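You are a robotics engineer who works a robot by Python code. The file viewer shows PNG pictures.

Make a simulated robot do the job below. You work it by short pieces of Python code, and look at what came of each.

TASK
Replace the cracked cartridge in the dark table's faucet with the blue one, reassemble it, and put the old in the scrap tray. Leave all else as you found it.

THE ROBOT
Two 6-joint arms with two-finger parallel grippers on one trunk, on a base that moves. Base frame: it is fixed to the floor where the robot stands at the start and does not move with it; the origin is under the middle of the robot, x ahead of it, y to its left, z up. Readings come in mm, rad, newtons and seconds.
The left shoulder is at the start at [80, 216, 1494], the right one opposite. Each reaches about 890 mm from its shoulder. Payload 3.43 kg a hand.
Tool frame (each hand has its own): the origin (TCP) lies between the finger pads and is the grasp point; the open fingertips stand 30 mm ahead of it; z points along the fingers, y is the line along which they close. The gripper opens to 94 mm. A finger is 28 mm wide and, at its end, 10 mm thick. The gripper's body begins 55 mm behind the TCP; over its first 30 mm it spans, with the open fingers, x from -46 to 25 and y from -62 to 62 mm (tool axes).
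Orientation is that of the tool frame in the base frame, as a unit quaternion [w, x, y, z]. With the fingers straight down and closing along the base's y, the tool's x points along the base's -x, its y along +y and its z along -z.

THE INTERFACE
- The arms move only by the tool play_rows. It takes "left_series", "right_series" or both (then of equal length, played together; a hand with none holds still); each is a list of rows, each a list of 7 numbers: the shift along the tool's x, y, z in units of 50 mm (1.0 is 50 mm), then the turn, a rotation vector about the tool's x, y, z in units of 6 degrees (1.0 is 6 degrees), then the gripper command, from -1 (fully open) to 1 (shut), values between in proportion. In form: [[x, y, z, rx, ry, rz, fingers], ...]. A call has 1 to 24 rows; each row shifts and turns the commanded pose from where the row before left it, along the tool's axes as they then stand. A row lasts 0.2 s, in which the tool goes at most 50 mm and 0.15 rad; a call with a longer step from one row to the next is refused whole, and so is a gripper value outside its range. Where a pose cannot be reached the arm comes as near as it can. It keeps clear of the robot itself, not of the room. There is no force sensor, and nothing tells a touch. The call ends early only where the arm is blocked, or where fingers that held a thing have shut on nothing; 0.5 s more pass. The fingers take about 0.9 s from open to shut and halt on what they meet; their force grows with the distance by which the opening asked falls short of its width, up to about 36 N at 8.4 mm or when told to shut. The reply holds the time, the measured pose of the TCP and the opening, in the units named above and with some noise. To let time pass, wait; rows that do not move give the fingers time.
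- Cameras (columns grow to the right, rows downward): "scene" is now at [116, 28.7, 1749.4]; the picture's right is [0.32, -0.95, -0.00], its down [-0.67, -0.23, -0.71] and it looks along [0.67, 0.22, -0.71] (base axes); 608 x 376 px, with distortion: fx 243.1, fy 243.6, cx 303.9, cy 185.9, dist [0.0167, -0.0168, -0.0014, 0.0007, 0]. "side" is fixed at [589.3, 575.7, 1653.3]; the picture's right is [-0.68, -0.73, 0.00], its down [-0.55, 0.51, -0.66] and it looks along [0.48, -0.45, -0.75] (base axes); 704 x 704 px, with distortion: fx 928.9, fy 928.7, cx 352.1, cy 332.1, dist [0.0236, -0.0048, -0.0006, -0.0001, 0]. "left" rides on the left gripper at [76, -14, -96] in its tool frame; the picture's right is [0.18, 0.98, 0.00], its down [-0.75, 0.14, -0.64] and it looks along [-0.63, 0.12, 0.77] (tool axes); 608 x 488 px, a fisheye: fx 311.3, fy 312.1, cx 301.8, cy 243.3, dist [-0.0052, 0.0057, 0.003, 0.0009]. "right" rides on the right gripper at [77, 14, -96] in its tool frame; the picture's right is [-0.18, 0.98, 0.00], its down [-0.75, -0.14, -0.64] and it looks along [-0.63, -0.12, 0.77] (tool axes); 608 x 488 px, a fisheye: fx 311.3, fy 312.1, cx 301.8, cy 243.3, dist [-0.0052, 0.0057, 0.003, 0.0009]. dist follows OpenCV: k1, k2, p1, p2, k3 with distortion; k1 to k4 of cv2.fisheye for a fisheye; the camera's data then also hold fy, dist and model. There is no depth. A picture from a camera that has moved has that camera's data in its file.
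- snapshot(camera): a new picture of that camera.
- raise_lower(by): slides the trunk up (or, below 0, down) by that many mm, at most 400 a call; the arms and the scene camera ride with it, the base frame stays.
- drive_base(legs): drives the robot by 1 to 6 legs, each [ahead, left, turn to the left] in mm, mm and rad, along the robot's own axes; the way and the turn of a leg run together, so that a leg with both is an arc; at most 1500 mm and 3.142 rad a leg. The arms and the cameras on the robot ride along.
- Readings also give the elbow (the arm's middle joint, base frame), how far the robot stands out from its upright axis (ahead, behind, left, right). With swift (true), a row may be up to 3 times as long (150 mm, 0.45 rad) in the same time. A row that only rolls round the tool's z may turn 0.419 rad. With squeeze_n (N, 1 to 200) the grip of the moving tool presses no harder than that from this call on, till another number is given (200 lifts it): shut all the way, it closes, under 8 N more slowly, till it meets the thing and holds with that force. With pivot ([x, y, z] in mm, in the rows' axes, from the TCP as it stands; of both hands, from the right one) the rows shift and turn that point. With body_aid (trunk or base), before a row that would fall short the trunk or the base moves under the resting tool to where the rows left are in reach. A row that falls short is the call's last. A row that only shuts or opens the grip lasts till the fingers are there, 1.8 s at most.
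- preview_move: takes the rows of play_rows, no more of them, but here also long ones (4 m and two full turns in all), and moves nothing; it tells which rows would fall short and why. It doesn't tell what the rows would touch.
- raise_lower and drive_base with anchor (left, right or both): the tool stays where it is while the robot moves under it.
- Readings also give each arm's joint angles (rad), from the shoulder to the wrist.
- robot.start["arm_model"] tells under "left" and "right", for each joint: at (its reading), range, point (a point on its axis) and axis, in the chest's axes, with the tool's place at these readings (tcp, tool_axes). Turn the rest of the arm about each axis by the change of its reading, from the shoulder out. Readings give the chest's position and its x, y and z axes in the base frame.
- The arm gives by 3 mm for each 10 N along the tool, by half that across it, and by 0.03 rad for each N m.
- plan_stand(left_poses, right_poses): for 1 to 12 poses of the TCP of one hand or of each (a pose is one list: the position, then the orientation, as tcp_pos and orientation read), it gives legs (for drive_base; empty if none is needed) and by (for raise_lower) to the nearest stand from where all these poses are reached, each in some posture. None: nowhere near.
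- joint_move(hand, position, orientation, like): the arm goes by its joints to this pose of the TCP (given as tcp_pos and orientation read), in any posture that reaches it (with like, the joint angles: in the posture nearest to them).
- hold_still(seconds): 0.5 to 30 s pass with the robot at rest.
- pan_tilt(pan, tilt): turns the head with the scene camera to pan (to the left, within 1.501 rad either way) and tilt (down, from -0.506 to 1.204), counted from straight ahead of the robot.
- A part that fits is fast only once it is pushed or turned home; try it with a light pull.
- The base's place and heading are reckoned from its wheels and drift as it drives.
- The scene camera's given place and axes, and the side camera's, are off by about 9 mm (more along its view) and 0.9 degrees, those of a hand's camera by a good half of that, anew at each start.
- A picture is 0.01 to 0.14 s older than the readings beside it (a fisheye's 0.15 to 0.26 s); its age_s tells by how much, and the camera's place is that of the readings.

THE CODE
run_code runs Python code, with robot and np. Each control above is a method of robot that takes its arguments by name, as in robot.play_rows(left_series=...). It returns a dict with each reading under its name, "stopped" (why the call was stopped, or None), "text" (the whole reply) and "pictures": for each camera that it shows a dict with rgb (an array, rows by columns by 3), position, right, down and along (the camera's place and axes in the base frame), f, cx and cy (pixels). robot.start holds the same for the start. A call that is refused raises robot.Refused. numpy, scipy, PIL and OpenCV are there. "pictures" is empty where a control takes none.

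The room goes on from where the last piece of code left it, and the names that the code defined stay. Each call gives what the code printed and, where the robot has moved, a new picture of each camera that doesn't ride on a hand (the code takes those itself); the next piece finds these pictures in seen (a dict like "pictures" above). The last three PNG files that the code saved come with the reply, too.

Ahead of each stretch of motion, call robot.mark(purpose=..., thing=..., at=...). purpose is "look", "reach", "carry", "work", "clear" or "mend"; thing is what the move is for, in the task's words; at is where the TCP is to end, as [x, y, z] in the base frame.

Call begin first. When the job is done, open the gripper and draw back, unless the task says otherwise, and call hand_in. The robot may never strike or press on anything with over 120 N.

Request:
begin()

```text
The code runs in /workdir/runs/start0.
clock: 0.0
left_tcp_pos: [563.7, 313.0, 1052.0]
left_orientation: [0.0, 0.001, 1.0, 0.0]
left_finger_gap: 94.0
left_joint angles: [0.197, 0.422, 0.0, 1.511, 0.0, -1.936, -0.197]
left_elbow: [258.3, 251.4, 1177.3]
right_tcp_pos: [556.0, -203.9, 1057.5]
right_orientation: [0.001, 0.0, 1.0, 0.0]
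right_finger_gap: 94.1
right_joint angles: [-0.024, 0.382, 0.0, 1.593, 0.0, -1.976, 0.024]
right_elbow: [250.4, -210.5, 1171.5]
trunk travel left (down, up): [-825.0, 15.0]
robot x, y, heading: [-0.8, 0.0, -0.002]
stands out: [609.0, 332.0, 374.0, 304.0]
chest position: [-0.5, -1.4, 1492.5]
chest axes: [[1.0, 0.0, -0.0003], [0.0, 1.0, 0.0], [0.0003, 0.0, 1.0]]
head pan, tilt: [0.325, 0.787]
at 0 s; pictures: scene, side
```

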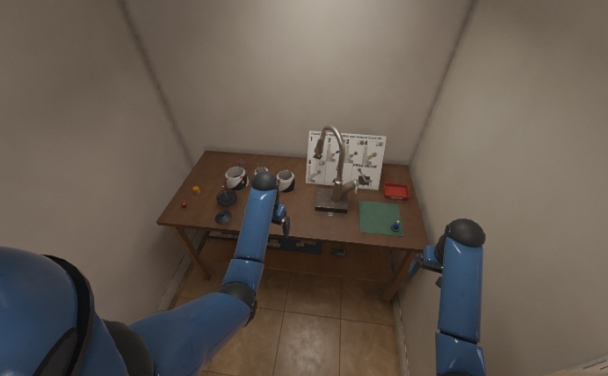

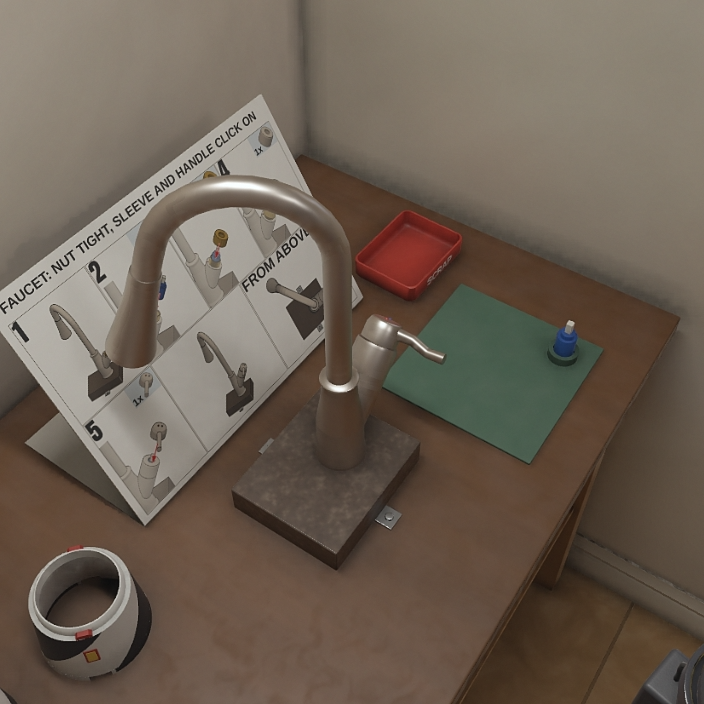

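```python
import numpy as np, cv2
from PIL import Image
print(robot.start.keys())
for k,v in robot.start.items():
    if k not in('pictures',): print(k, v)
for k,v in robot.start['pictures'].items():
    print(k,{a:b for a,b in v.items() if a!='rgb'})
def snap(c):
    r=robot.snapshot(camera=c)
    return r['pictures'][c]
def save(p,name,box=None,s=1):
    im=Image.fromarray(p['rgb'] if isinstance(p,dict) else p)
    if box: im=im.crop(box)
    im=im.resize((int(im.width*s),int(im.height*s)),Image.LANCZOS)
    im.save(name)
S=snap('side');C=snap('scene')
save(S,'a.png',(0,80,380,540),3)
save(C,'b.png',(290,110,440,250),7)
save(S,'c.png',(300,200,640,480),4)
```

```text
dict_keys(['stopped', 'text', 'clock', 'left_tcp_pos', 'left_orientation', 'left_finger_gap', 'left_joint angles', 'left_elbow', 'right_tcp_pos', 'right_orientation', 'right_finger_gap', 'right_joint angles', 'right_elbow', 'trunk travel left (down, up)', 'robot x, y, heading', 'stands out', 'chest position', 'chest axes', 'head pan, tilt', 'pictures', 'arm_model'])
stopped None
text clock: 0.0
left_tcp_pos: [563.7, 313.0, 1052.0]
left_orientation: [0.0, 0.001, 1.0, 0.0]
left_finger_gap: 94.0
left_joint angles: [0.197, 0.422, 0.0, 1.511, 0.0, -1.936, -0.197]
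left_elbow: [258.3, 251.4, 1177.3]
right_tcp_pos: [556.0, -203.9, 1057.5]
right_orientation: [0.001, 0.0, 1.0, 0.0]
right_finger_gap: 94.1
right_joint angles: [-0.024, 0.382, 0.0, 1.593, 0.0, -1.976, 0.024]
right_elbow: [250.4, -210.5, 1171.5]
trunk travel left (down, up): [-825.0, 15.0]
robot x, y, heading: [-0.8, 0.0, -0.002]
stands out: [609.0, 332.0, 374.0, 304.0]
chest position: [-0.5, -1.4, 1492.5]
chest axes: [[1.0, 0.0, -0.0003], [0.0, 1.0, 0.0], [0.0003, 0.0, 1.0]]
head pan, tilt: [0.325, 0.787]
clock 0.0
left_tcp_pos [563.7, 313.0, 1052.0]
left_orientation [0.0, 0.001, 1.0, 0.0]
left_finger_gap 94.0
left_joint angles [0.197, 0.422, 0.0, 1.511, 0.0, -1.936, -0.197]
left_elbow [258.3, 251.4, 1177.3]
right_tcp_pos [556.0, -203.9, 1057.5]
right_orientation [0.001, 0.0, 1.0, 0.0]
right_finger_gap 94.1
right_joint angles [-0.024, 0.382, 0.0, 1.593, 0.0, -1.976, 0.024]
right_elbow [250.4, -210.5, 1171.5]
trunk travel left (down, up) [-825.0, 15.0]
robot x, y, heading [-0.8, 0.0, -0.002]
stands out [609.0, 332.0, 374.0, 304.0]
chest position [-0.5, -1.4, 1492.5]
chest axes [[1.0, 0.0, -0.0003], [0.0, 1.0, 0.0], [0.0003, 0.0, 1.0]]
head pan, tilt [0.325, 0.787]
arm_model {'left': {'at': [0.19687, 0.42324, 0.0, 1.51233, 0.0, -1.9354, -0.19687], 'range': [[-1.8675, 1.8675], [-1.15192, 2.16421], [0.0, 0.0], [0.03491, 2.56563], [-2.86234, 2.86234], [-2.00713, 2.00713], [-3.00197, 3.00197]], 'point': [[79.6, 215.6, 102.1], [79.6, 215.6, 0.2], [123.4, 224.3, -98.9], [258.7, 251.3, -315.0], [364.8, 272.5, -313.3], [562.6, 311.9, -236.2], [562.6, 311.9, -306.2]], 'axis': [[-0.0003, 0.0, 1.0], [0.1956, -0.9807, 0.0], [0.0, 0.0, 0.0], [0.1956, -0.9807, 0.0], [-0.9161, -0.1828, -0.3569], [0.1957, -0.9807, 0.0], [-0.0003, -0.0001, 1.0]], 'slides': [False, False, False, False, False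, False, False], 'tcp': [562.7, 312.0, -441.2], 'tool_axes': [[-1.0, 0.0, -0.0003], [0.0, 1.0, 0.0001], [0.0003, 0.0001, -1.0]]}, 'right': {'at': [-0.02513, 0.38223, 0.0, 1.59314, 0.0, -1.97536, 0.02513], 'range': [[-1.8675, 1.8675], [-1.15192, 2.16421], [0.0, 0.0], [0.03491, 2.56563], [-2.86234, 2.86234], [-2.00713, 2.00713], [-3.00197, 3.00197]], 'point': [[79.6, -215.7, 102.1], [79.6, -215.7, 0.2], [120.2, -214.7, -100.6], [249.2, -211.4, -322.2], [357.1, -208.7, -316.2], [555.5, -203.7, -231.1], [555.6, -203.7, -301.1]], 'axis': [[0.0003, 0.0, -1.0], [0.0251, -0.9997, 0.0], [0.0, 0.0, 0.0], [0.0251, -0.9997, 0.0], [0.9188, 0.0231, 0.394], [0.0251, -0.9997, 0.0], [0.0003, 0.0, -1.0]], 'slides': [False, False, False, False, False, False, False], 'tcp': [555.6, -203.7, -436.1], 'tool_axes': [[-1.0, 0.0, -0.0003], [0.0, 1.0, 0.0], [0.0003, 0.0, -1.0]]}}
scene {'position': array([ 116. ,   28.7, 1749.4]), 'right': array([ 3.183e-01, -9.480e-01, -1.000e-04]), 'down': array([-0.672 , -0.2256, -0.7054]), 'along': array([ 0.6687,  0.2245, -0.7089]), 'f': 243.1, 'cx': 303.9, 'cy': 185.9, 'fy': 243.6, 'dist': array([ 0.0167, -0.0168, -0.0014,  0.0007,  0.    ]), 'model': 'radial', 'age_s': 0.11}
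right {'position': array([ 479.8, -189.9, 1153.2]), 'right': array([0.1847, 0.9828, 0.0016]), 'down': array([ 0.7535, -0.1427,  0.6418]), 'along': array([ 0.631 , -0.1173, -0.7669]), 'f': 311.3, 'cx': 301.8, 'cy': 243.3, 'fy': 312.1, 'dist': array([-0.0052,  0.0057,  0.003 ,  0.0009]), 'model': 'fisheye', 'age_s': 0.208}
left {'position': array([ 487.2,  297.5, 1146.7]), 'right': array([-1.834e-01,  9.830e-01, -2.000e-04]), 'down': array([0.7548, 0.141 , 0.6406]), 'along': array([ 0.6298,  0.1174, -0.7678]), 'f': 311.3, 'cx': 301.8, 'cy': 243.3, 'fy': 312.1, 'dist': array([-0.0052,  0.0057,  0.003 ,  0.0009]), 'model': 'fisheye', 'age_s': 0.231}
side {'position': array([ 589.3,  575.7, 1653.3]), 'right': array([-0.6835, -0.73  ,  0.    ]), 'down': array([-0.5463,  0.5115, -0.6633]), 'along': array([ 0.4842, -0.4534, -0.7483]), 'f': 928.9, 'cx': 352.1, 'cy': 332.1, 'fy': 928.7, 'dist': array([ 0.0236, -0.0048, -0.0006, -0.0001,  0.    ]), 'model': 'radial', 'age_s': 0.104}
at 0 s; pictures: a.png, b.png, c.png
```

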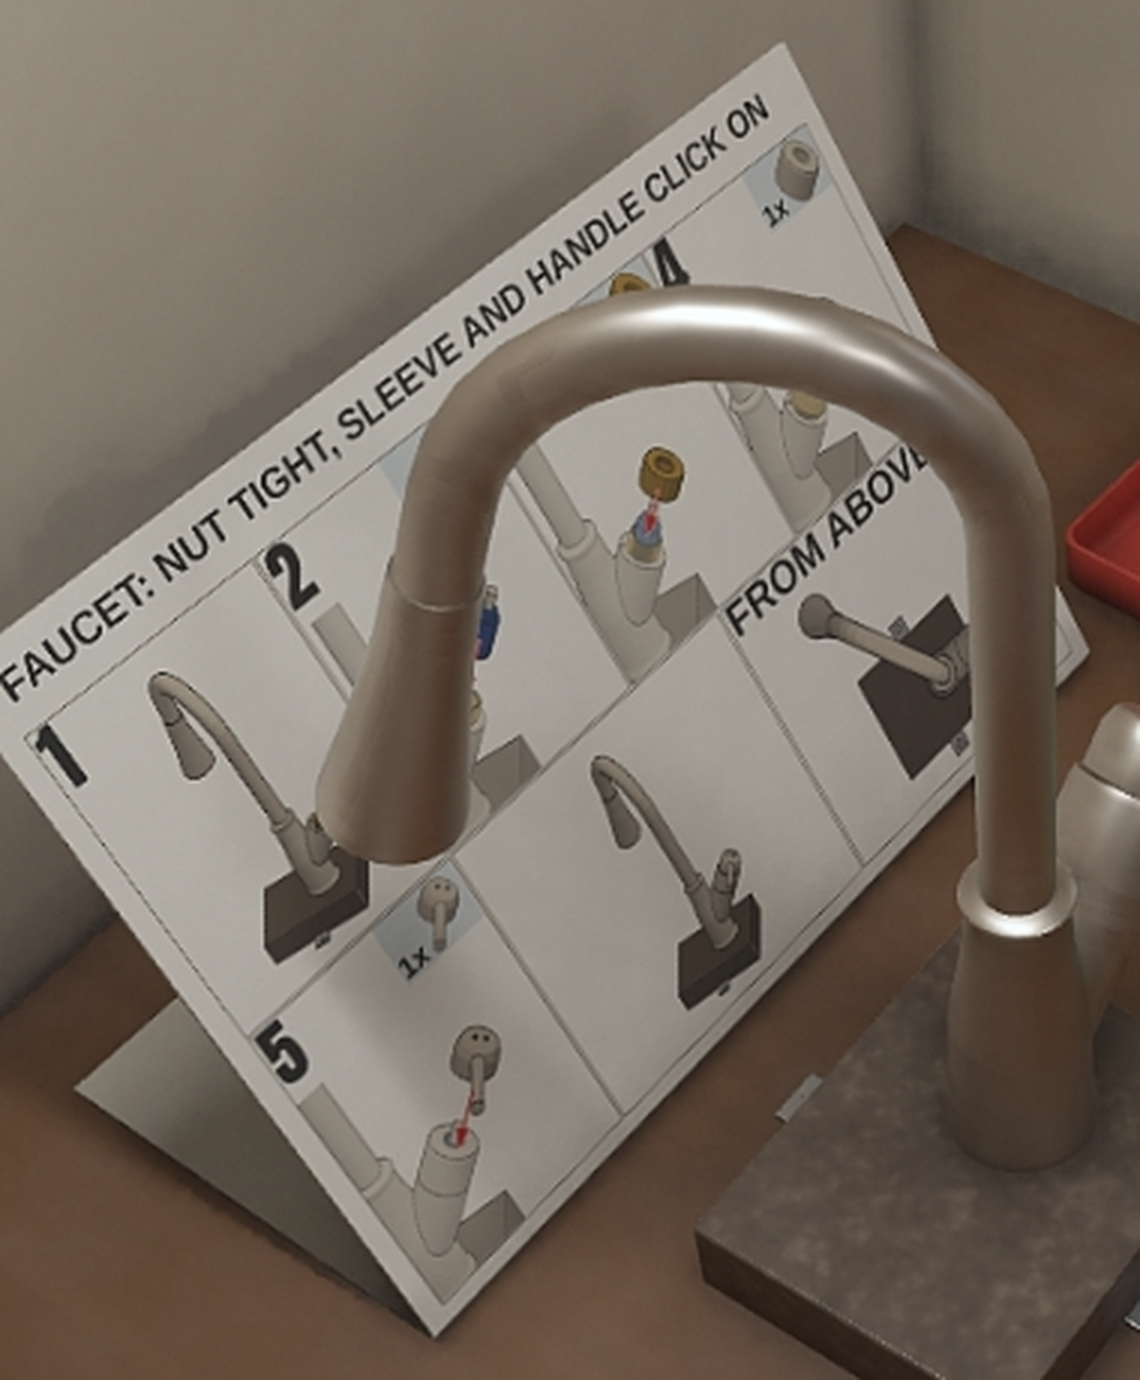

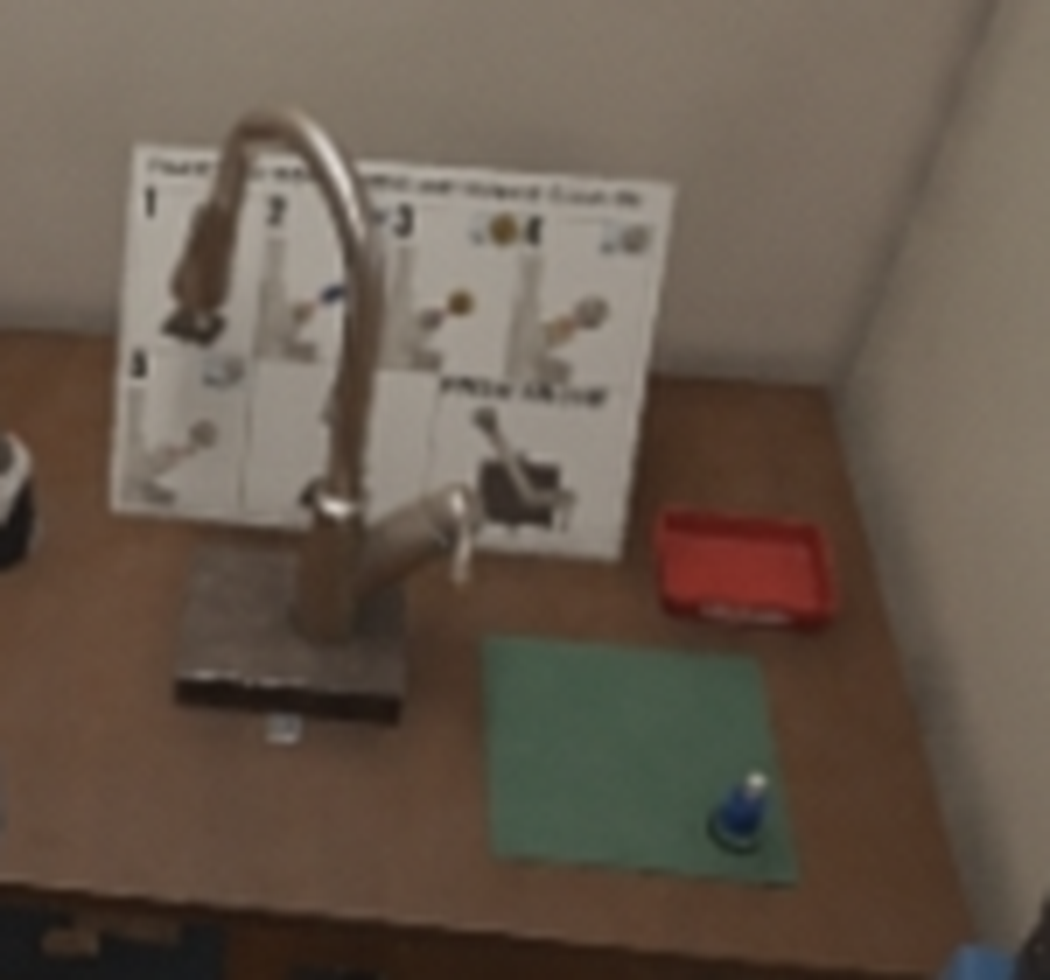

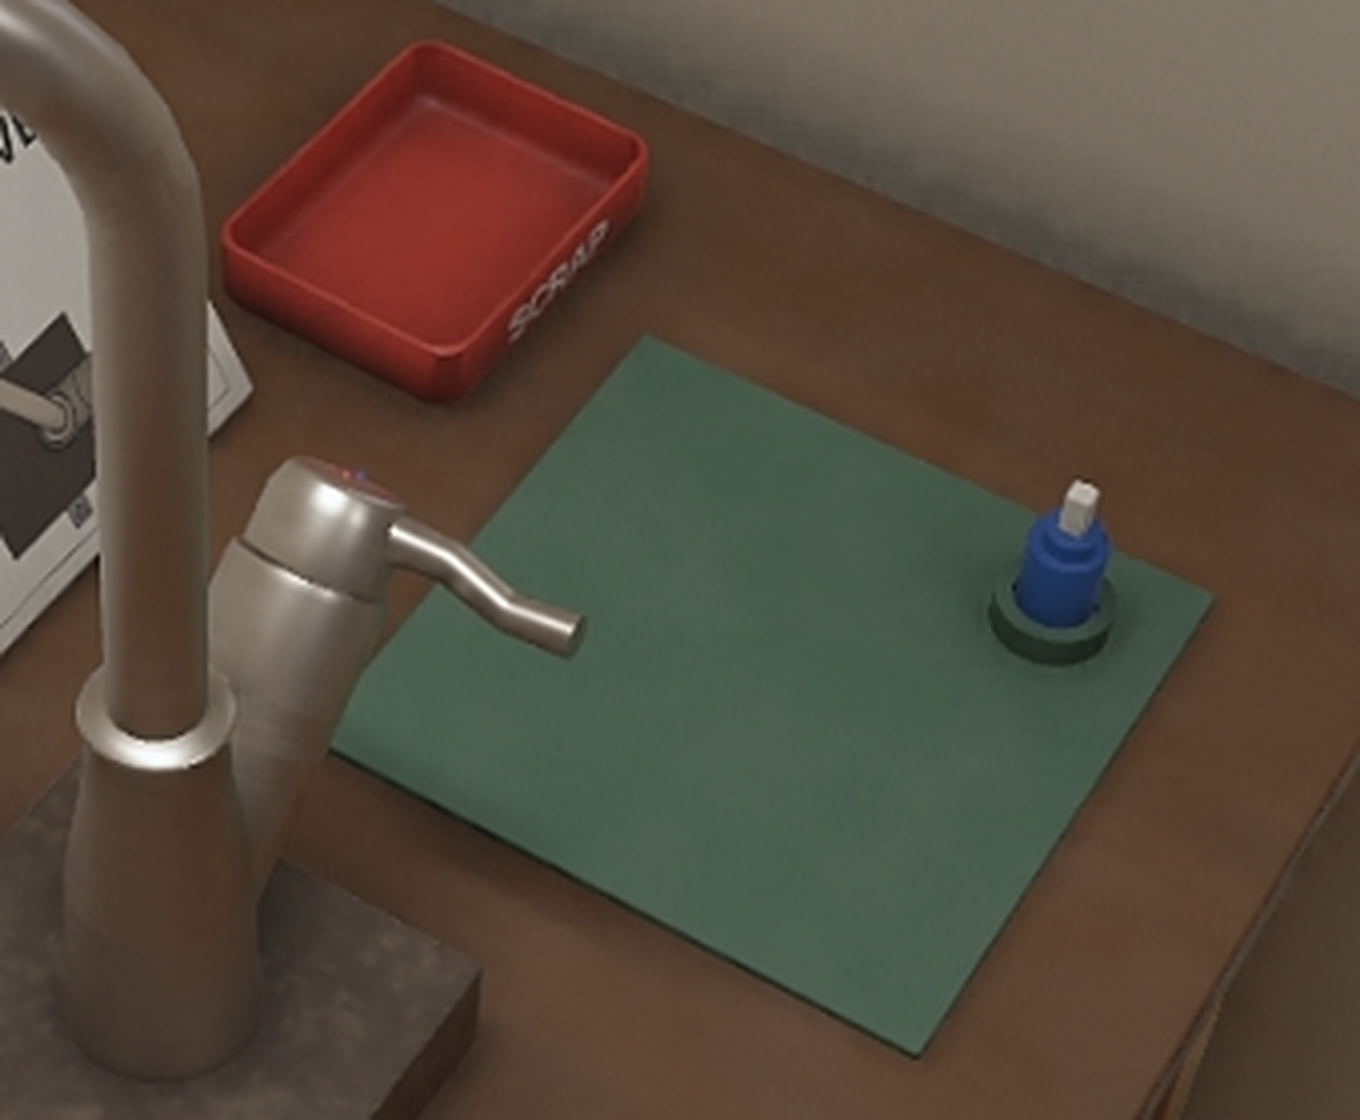

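```python
L=snap('left');Rr=snap('right')
save(L,'a.png',None,2);save(Rr,'b.png',None,2);save(C,'c.png',None,2.2)
```

```text
at 0 s; pictures: a.png, b.png, c.png
```

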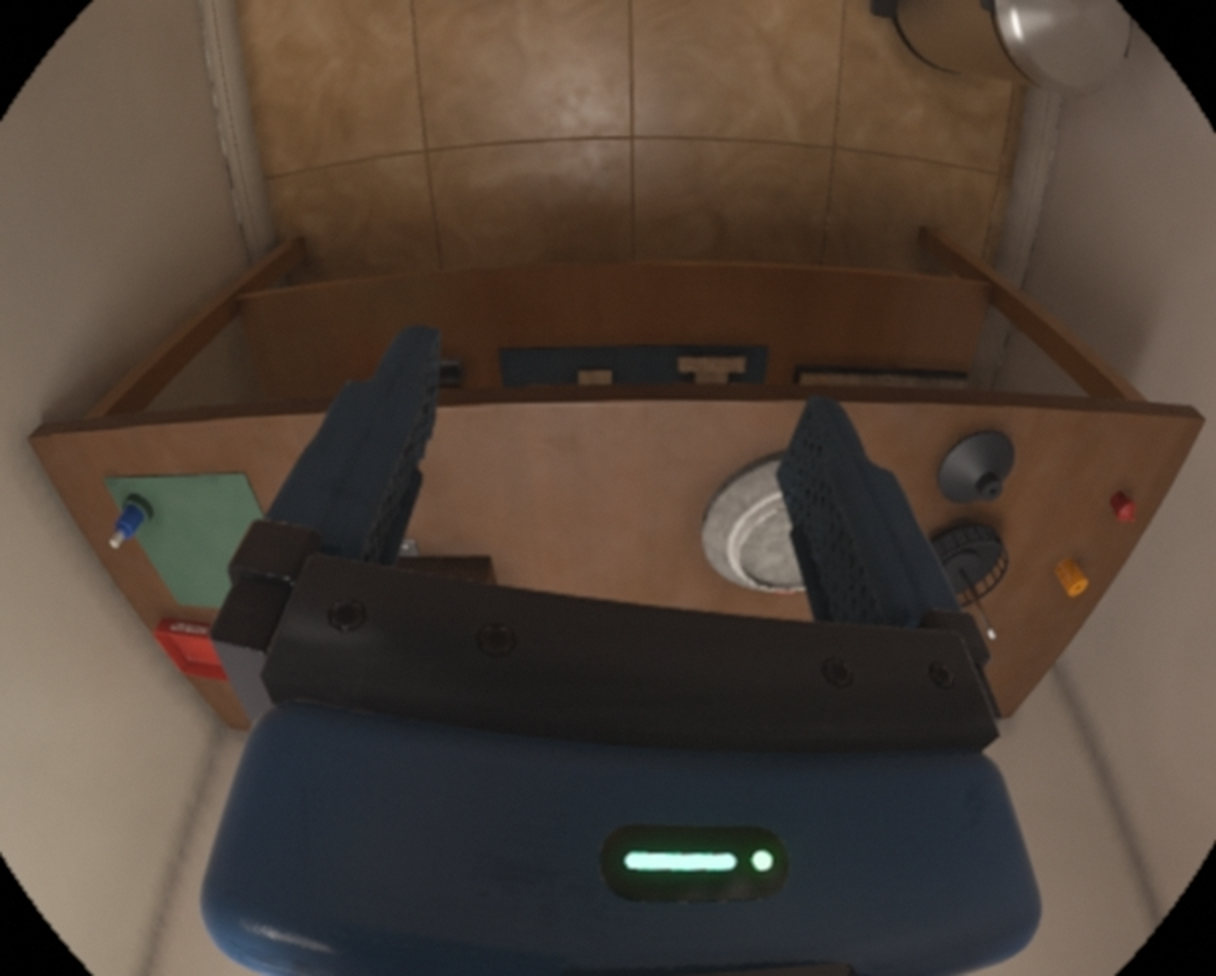

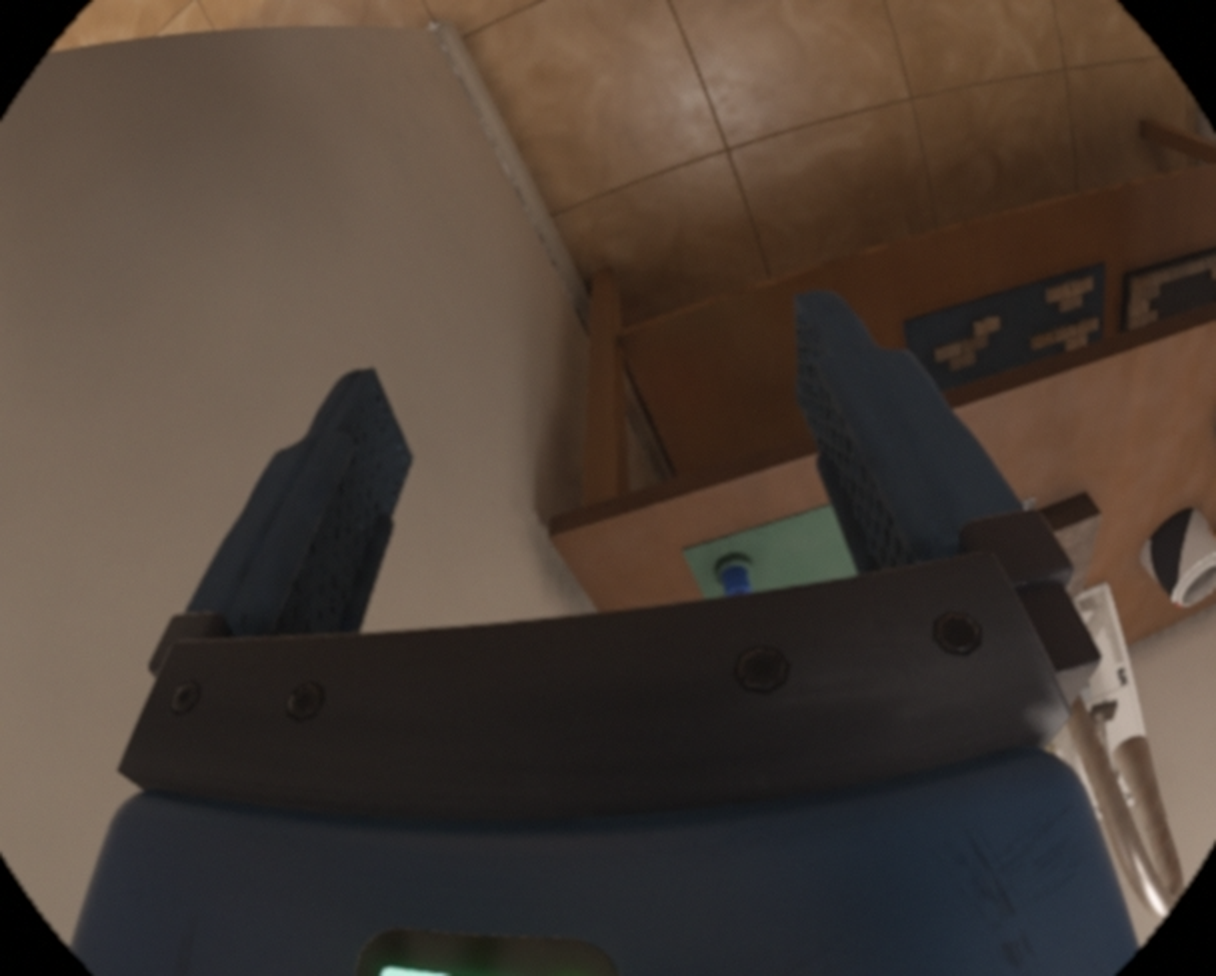

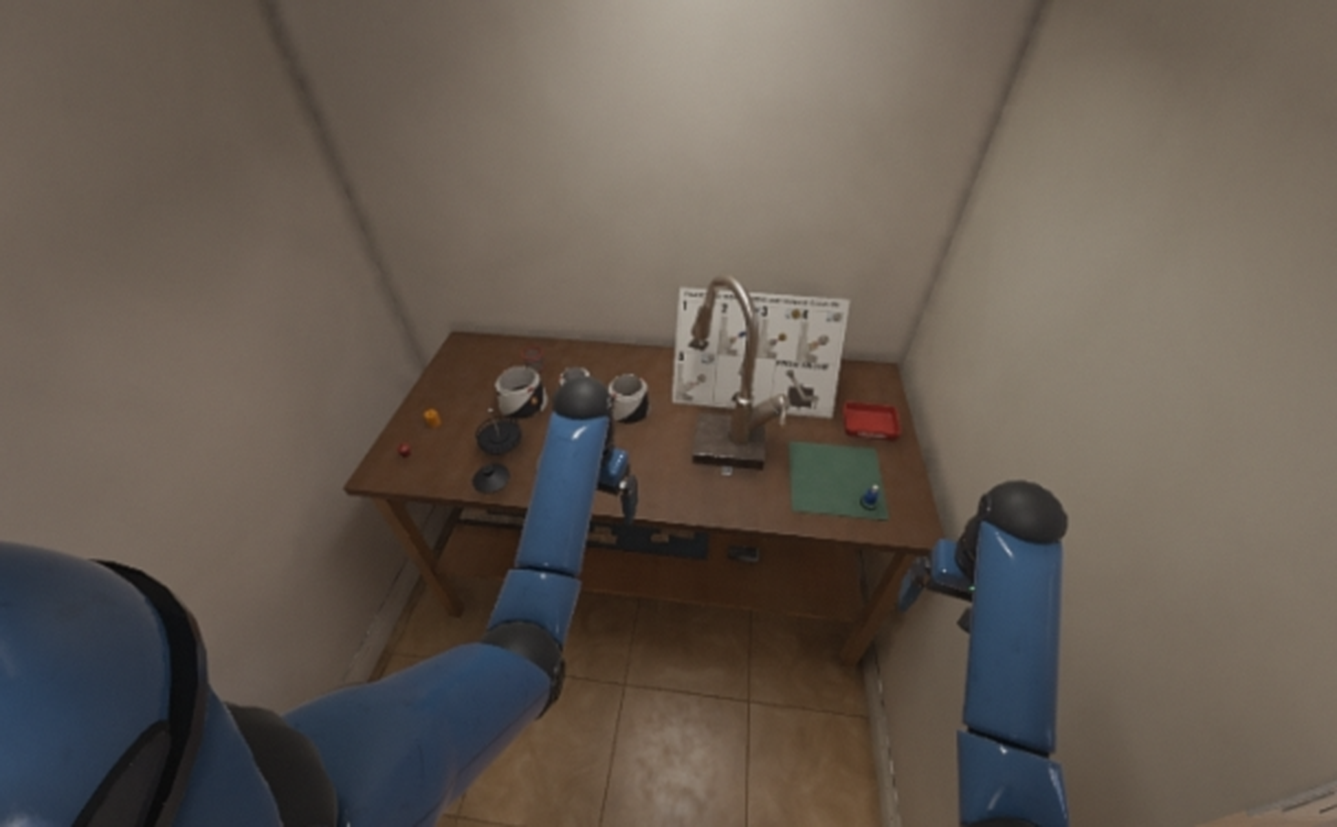

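```python
from scipy.spatial.transform import Rotation as Rot
from scipy.optimize import least_squares
np.set_printoptions(precision=3,suppress=True,linewidth=150)
def Kof(p): return np.array([[p['f'],0,p['cx']],[0,p.get('fy',p['f']),p['cy']],[0,0,1.]])
def Rof(p):
    M=np.stack([p['right'],p['down'],p['along']],1).astype(float)
    u,s,vt=np.linalg.svd(M); return u@vt
def ray(p,uv):
    uv=np.array(uv,float).reshape(-1,1,2)
    if p['model']=='fisheye':
        xy=(uv.reshape(-1,2)-[p['cx'],p['cy']])/[p['f'],p['fy']]
        td=np.linalg.norm(xy,axis=1); t=td.copy(); k=p['dist']
        for _ in range(20): t=td/(1+k[0]*t**2+k[1]*t**4+k[2]*t**6+k[3]*t**8)
        d=np.c_[xy/np.maximum(td,1e-9)[:,None]*np.sin(t)[:,None],np.cos(t)]
    else:
        n=cv2.undistortPoints(uv,Kof(p),np.array(p['dist'])).reshape(-1,2)
        d=np.c_[n,np.ones(len(n))]; d/=np.linalg.norm(d,axis=1)[:,None]
    d=d@Rof(p).T
    return d[0] if len(d)==1 else d
def proj(p,X):
    X=np.array(X,float); one=X.ndim==1
    c=(X.reshape(-1,3)-p['position'])@Rof(p)
    if p['model']=='fisheye':
        r=np.hypot(c[:,0],c[:,1]); t=np.arctan2(r,c[:,2]); k=p['dist']
        td=t*(1+k[0]*t**2+k[1]*t**4+k[2]*t**6+k[3]*t**8)
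        uv=c[:,:2]/np.maximum(r,1e-9)[:,None]*td[:,None]*[p['f'],p['fy']]+[p['cx'],p['cy']]
    else:
        x=c[:,0]/c[:,2];y=c[:,1]/c[:,2];r2=x*x+y*y;k1,k2,p1,p2,k3=p['dist']
        g=1+k1*r2+k2*r2**2+k3*r2**3
        uv=np.c_[(x*g+2*p1*x*y+p2*(r2+2*x*x))*p['f']+p['cx'],(y*g+p1*(r2+2*y*y)+2*p2*x*y)*p['fy']+p['cy']]
    return uv[0] if one else uv
def onz(p,uv,z):
    d=ray(p,uv); return p['position']+d*(z-p['position'][2])/d[2]
def tri(obs):
    A=np.zeros((3,3));b=np.zeros(3)
    for p,uv in obs:
        d=ray(p,uv);M=np.eye(3)-np.outer(d,d);A+=M;b+=M@p['position']
    X=np.linalg.solve(A,b)
    return X,[np.round(proj(p,X)-uv,1) for p,uv in obs]
def px(box,s,u,v): return (box[0]+(u+.5)/s-.5,box[1]+(v+.5)/s-.5)
sb=lambda u,v:px((300,200),4,u,v)
cb=lambda u,v:px((290,110),7,u,v)
h2=lambda u,v:px((0,0),2,u,v)
pts={
'matFR':[(S,sb(1215,597)),(C,cb(796,883)),(L,h2(108,479)),(Rr,h2(684,549))],
'matFL':[(S,sb(917,1053)),(C,cb(495,856)),(L,h2(246,474))],
'matBR':[(S,sb(645,336)),(C,cb(757,657))],
'matBL':[(S,sb(325,745)),(C,cb(484,637))],
'stem':[(S,sb(1083,490)),(C,cb(756,781)),(L,h2(114,544))],
'levertip':[(S,sb(575,637)),(C,cb(460,578))],
'handletop':[(S,sb(348,482)),(C,cb(460,503))],
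'tableFR':[(S,(680,318)),(C,px((0,0),2.2,946,550)),(L,h2(31,437)),(Rr,h2(550,533))],
'tableBR':[(S,(301,155)),(C,cb(830,388))],
}
for k,o in pts.items(): print(k,*tri(o))
```

```text
matFR [ 937.541 -209.     710.851] [array([2. , 8.6]), array([-3. , -3.5]), array([-2.3, -0.6]), array([-8. ,  0.4])]
matFL [907.676 -16.82  684.314] [array([-2.7,  3.5]), array([ 0. , -2.1]), array([-2.8, -4.4])]
matBR [1178.403 -196.8    671.007] [array([0.6, 4.2]), array([ 0.7, -0.8])]
matBL [1122.288   23.297  674.213] [array([0.4, 2.9]), array([ 0.4, -0.5])]
stem [ 984.277 -183.579  754.732] [array([0.6, 3.7]), array([ 0.4, -2.6]), array([-0.8, -3.9])]
levertip [1001.603   49.978  858.11 ] [array([0.4, 3.2]), array([ 0.5, -0.6])]
handletop [1078.564   62.124  863.541] [array([0.9, 6.6]), array([ 0.9, -1.2])]
tableFR [ 904.933 -341.413  697.286] [array([1.2, 8.7]), array([-2.4, -3.2]), array([-0.8, -0.6]), array([-7.6,  1.1])]
tableBR [1600.39 -250.28  639.81] [array([0.6, 3.7]), array([ 0.5, -0.8])]
at 0 s; pictures: none, as the robot has not moved
```

```python
def avg(c,n=8):
    ps=[snap(c) for _ in range(n)]
    p=dict(ps[0]); p['rgb']=np.clip(np.mean([q['rgb'].astype(float) for q in ps],0)+.5,0,255).astype(np.uint8)
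    for k in('position','right','down','along'): p[k]=np.mean([q[k] for q in ps],0)
    return p
r=robot.snapshot(camera='right'); print(r.keys()); print(r['text'])
ps=[snap('right') for _ in range(6)]
for p in ps: print(p['position'],p['along'])
S0=avg('side');C0=avg('scene');L0=avg('left');R0=avg('right')
def grid(p,name,box,s,step=10,gain=1.0,pts=None,lines=None):
    a=p['rgb'] if isinstance(p,dict) else p
    im=Image.fromarray(a).crop(box); im=im.resize((int(im.width*s),int(im.height*s)),Image.BICUBIC)
    a=np.ascontiguousarray(np.clip(np.array(im).astype(float)*gain,0,255).astype(np.uint8))
    f=lambda u,v:((u-box[0]+.5)*s-.5,(v-box[1]+.5)*s-.5)
    if step:
        for u in range(-(-box[0]//step)*step,box[2],step):
            x=int(round(f(u,0)[0])); cv2.line(a,(x,0),(x,8),(255,255,0),1); cv2.putText(a,str(u),(x-12,20),0,.38,(255,255,0),1)
        for v in range(-(-box[1]//step)*step,box[3],step):
            y=int(round(f(0,v)[1])); cv2.line(a,(0,y),(8,y),(255,255,0),1); cv2.putText(a,str(v),(10,y+4),0,.38,(255,255,0),1)
    if pts is not None:
        for q in pts:
            x,y=f(*q); cv2.circle(a,(int(x*16),int(y*16)),24,(255,0,255),-1,cv2.LINE_AA,4)
    if lines is not None:
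        for l in lines:
            q=np.array([f(*w) for w in l]); cv2.polylines(a,[(q*16).astype(np.int32)],False,(0,255,255),1,cv2.LINE_AA,4)
    if name: Image.fromarray(a).save(name)
    return a
grid(C0,'a.png',(290,115,445,260),8,10,1.4)
grid(S0,'b.png',(300,290,470,480),6,10,1.3)
grid(C0,'c.png',(145,135,305,245),8,10,1.4);
```

```text
dict_keys(['stopped', 'text', 'taken', 'pictures'])
taken
[ 479.8 -189.9 1153.2] [ 0.631 -0.117 -0.767]
[ 479.8 -189.9 1153.2] [ 0.631 -0.117 -0.767]
[ 479.8 -189.9 1153.2] [ 0.631 -0.117 -0.767]
[ 479.8 -189.9 1153.2] [ 0.631 -0.117 -0.767]
[ 479.8 -189.9 1153.2] [ 0.631 -0.117 -0.767]
[ 479.8 -189.9 1153.2] [ 0.631 -0.117 -0.767]
at 0 s; pictures: a.png, b.png, c.png
```

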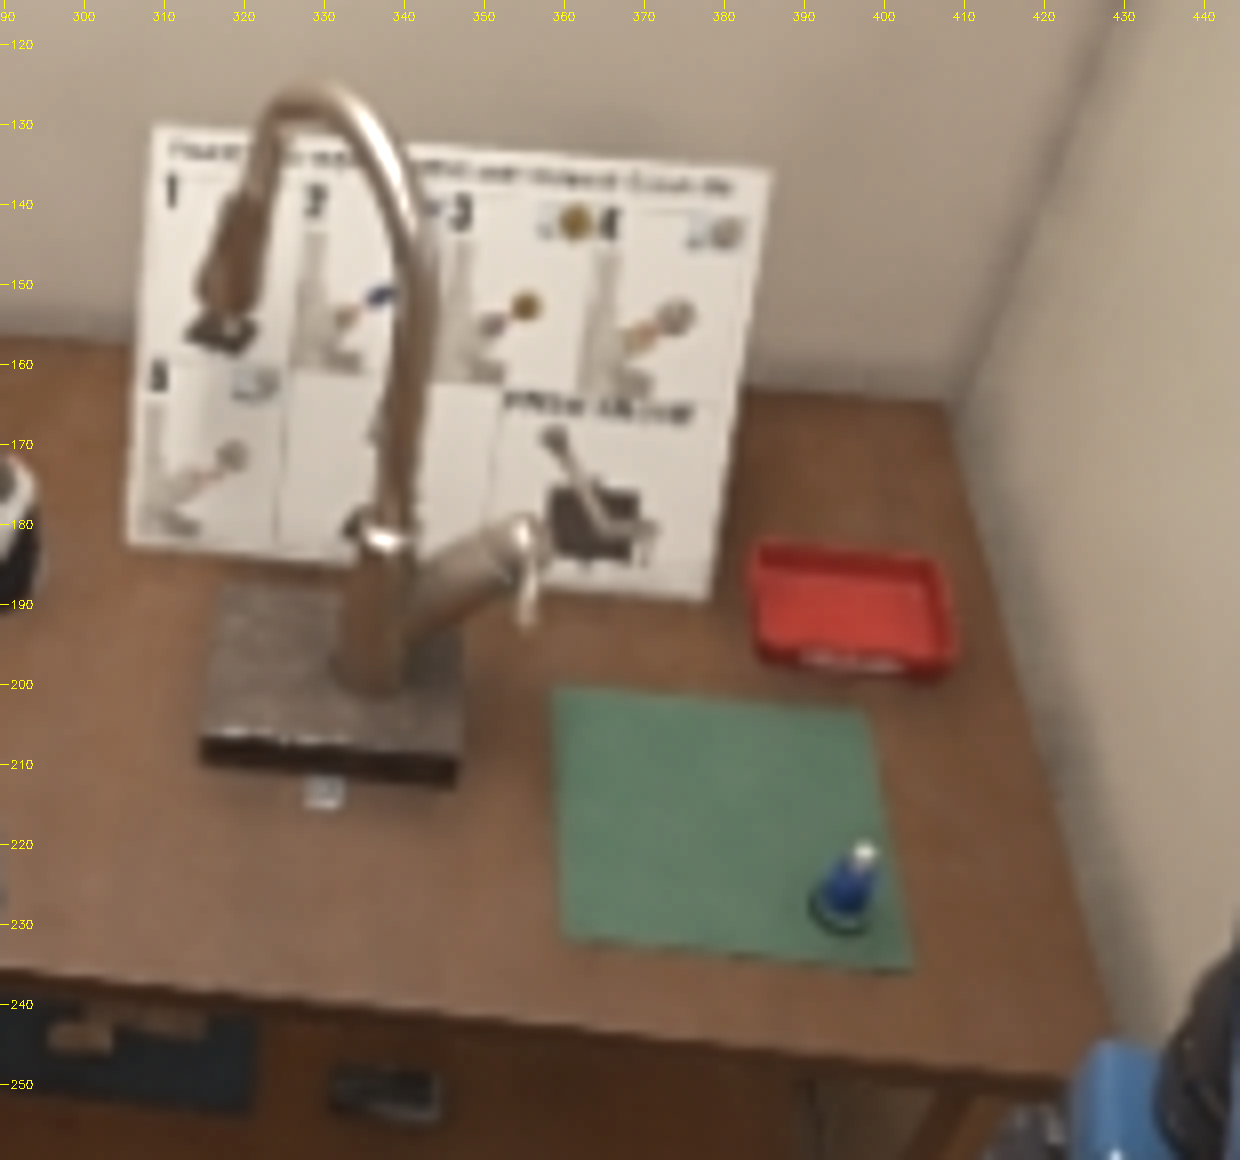

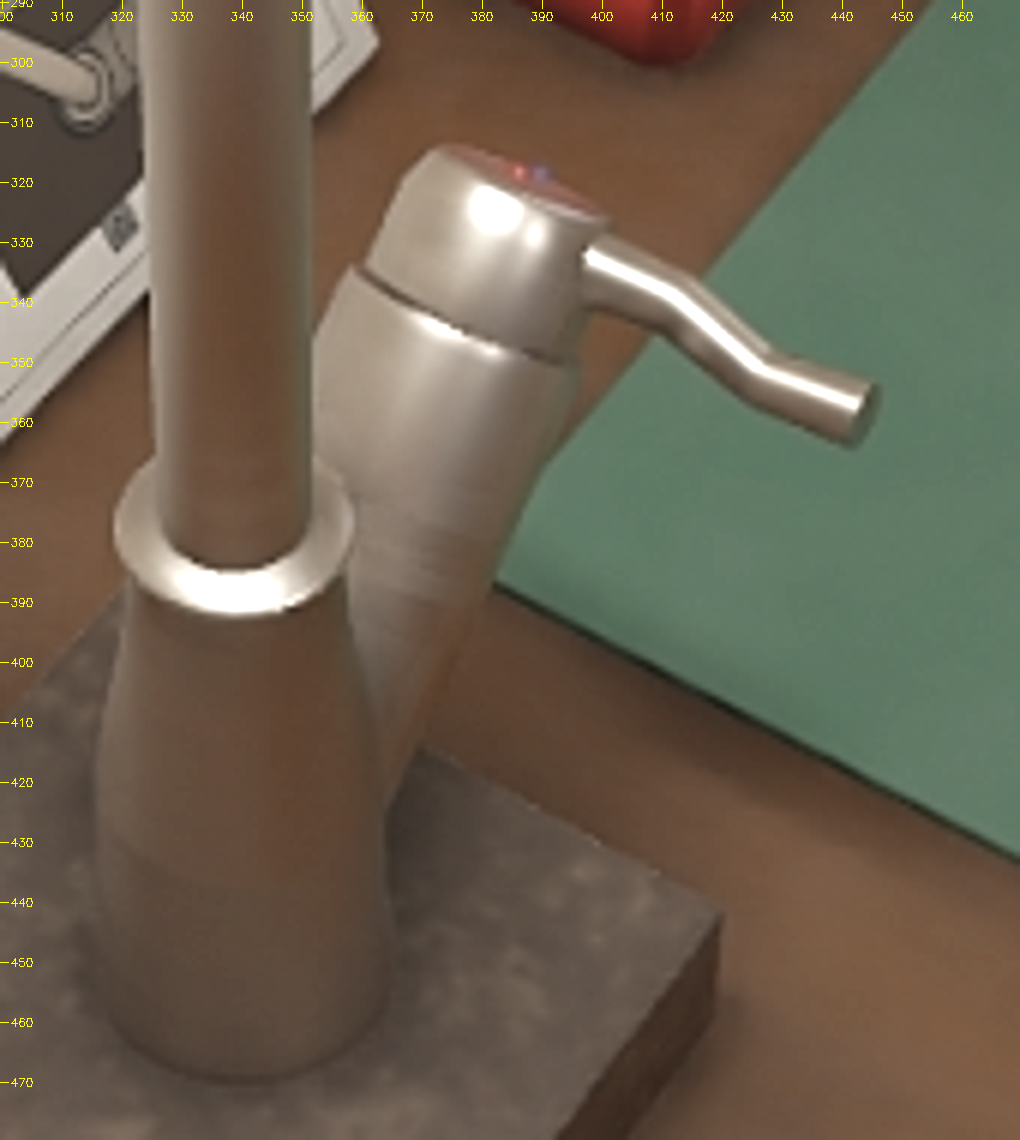

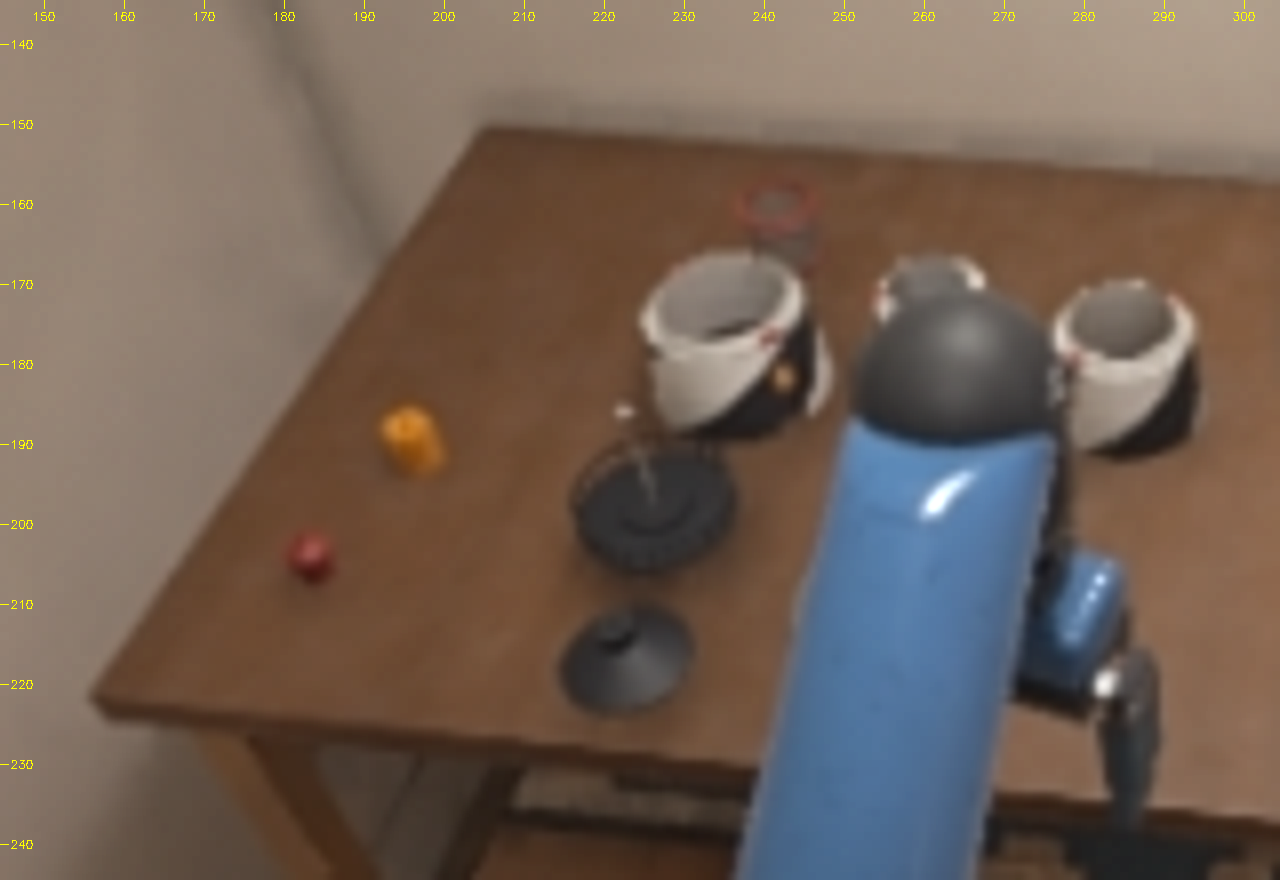

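```python
grid(S0,'a.png',(220,390,440,590),5,10,1.4)
grid(L0,'b.png',(0,190,270,370),5,10,1.5)
grid(R0,'c.png',(260,190,608,380),4,10,1.5);
```

```text
at 0 s; pictures: a.png, b.png, c.png
```

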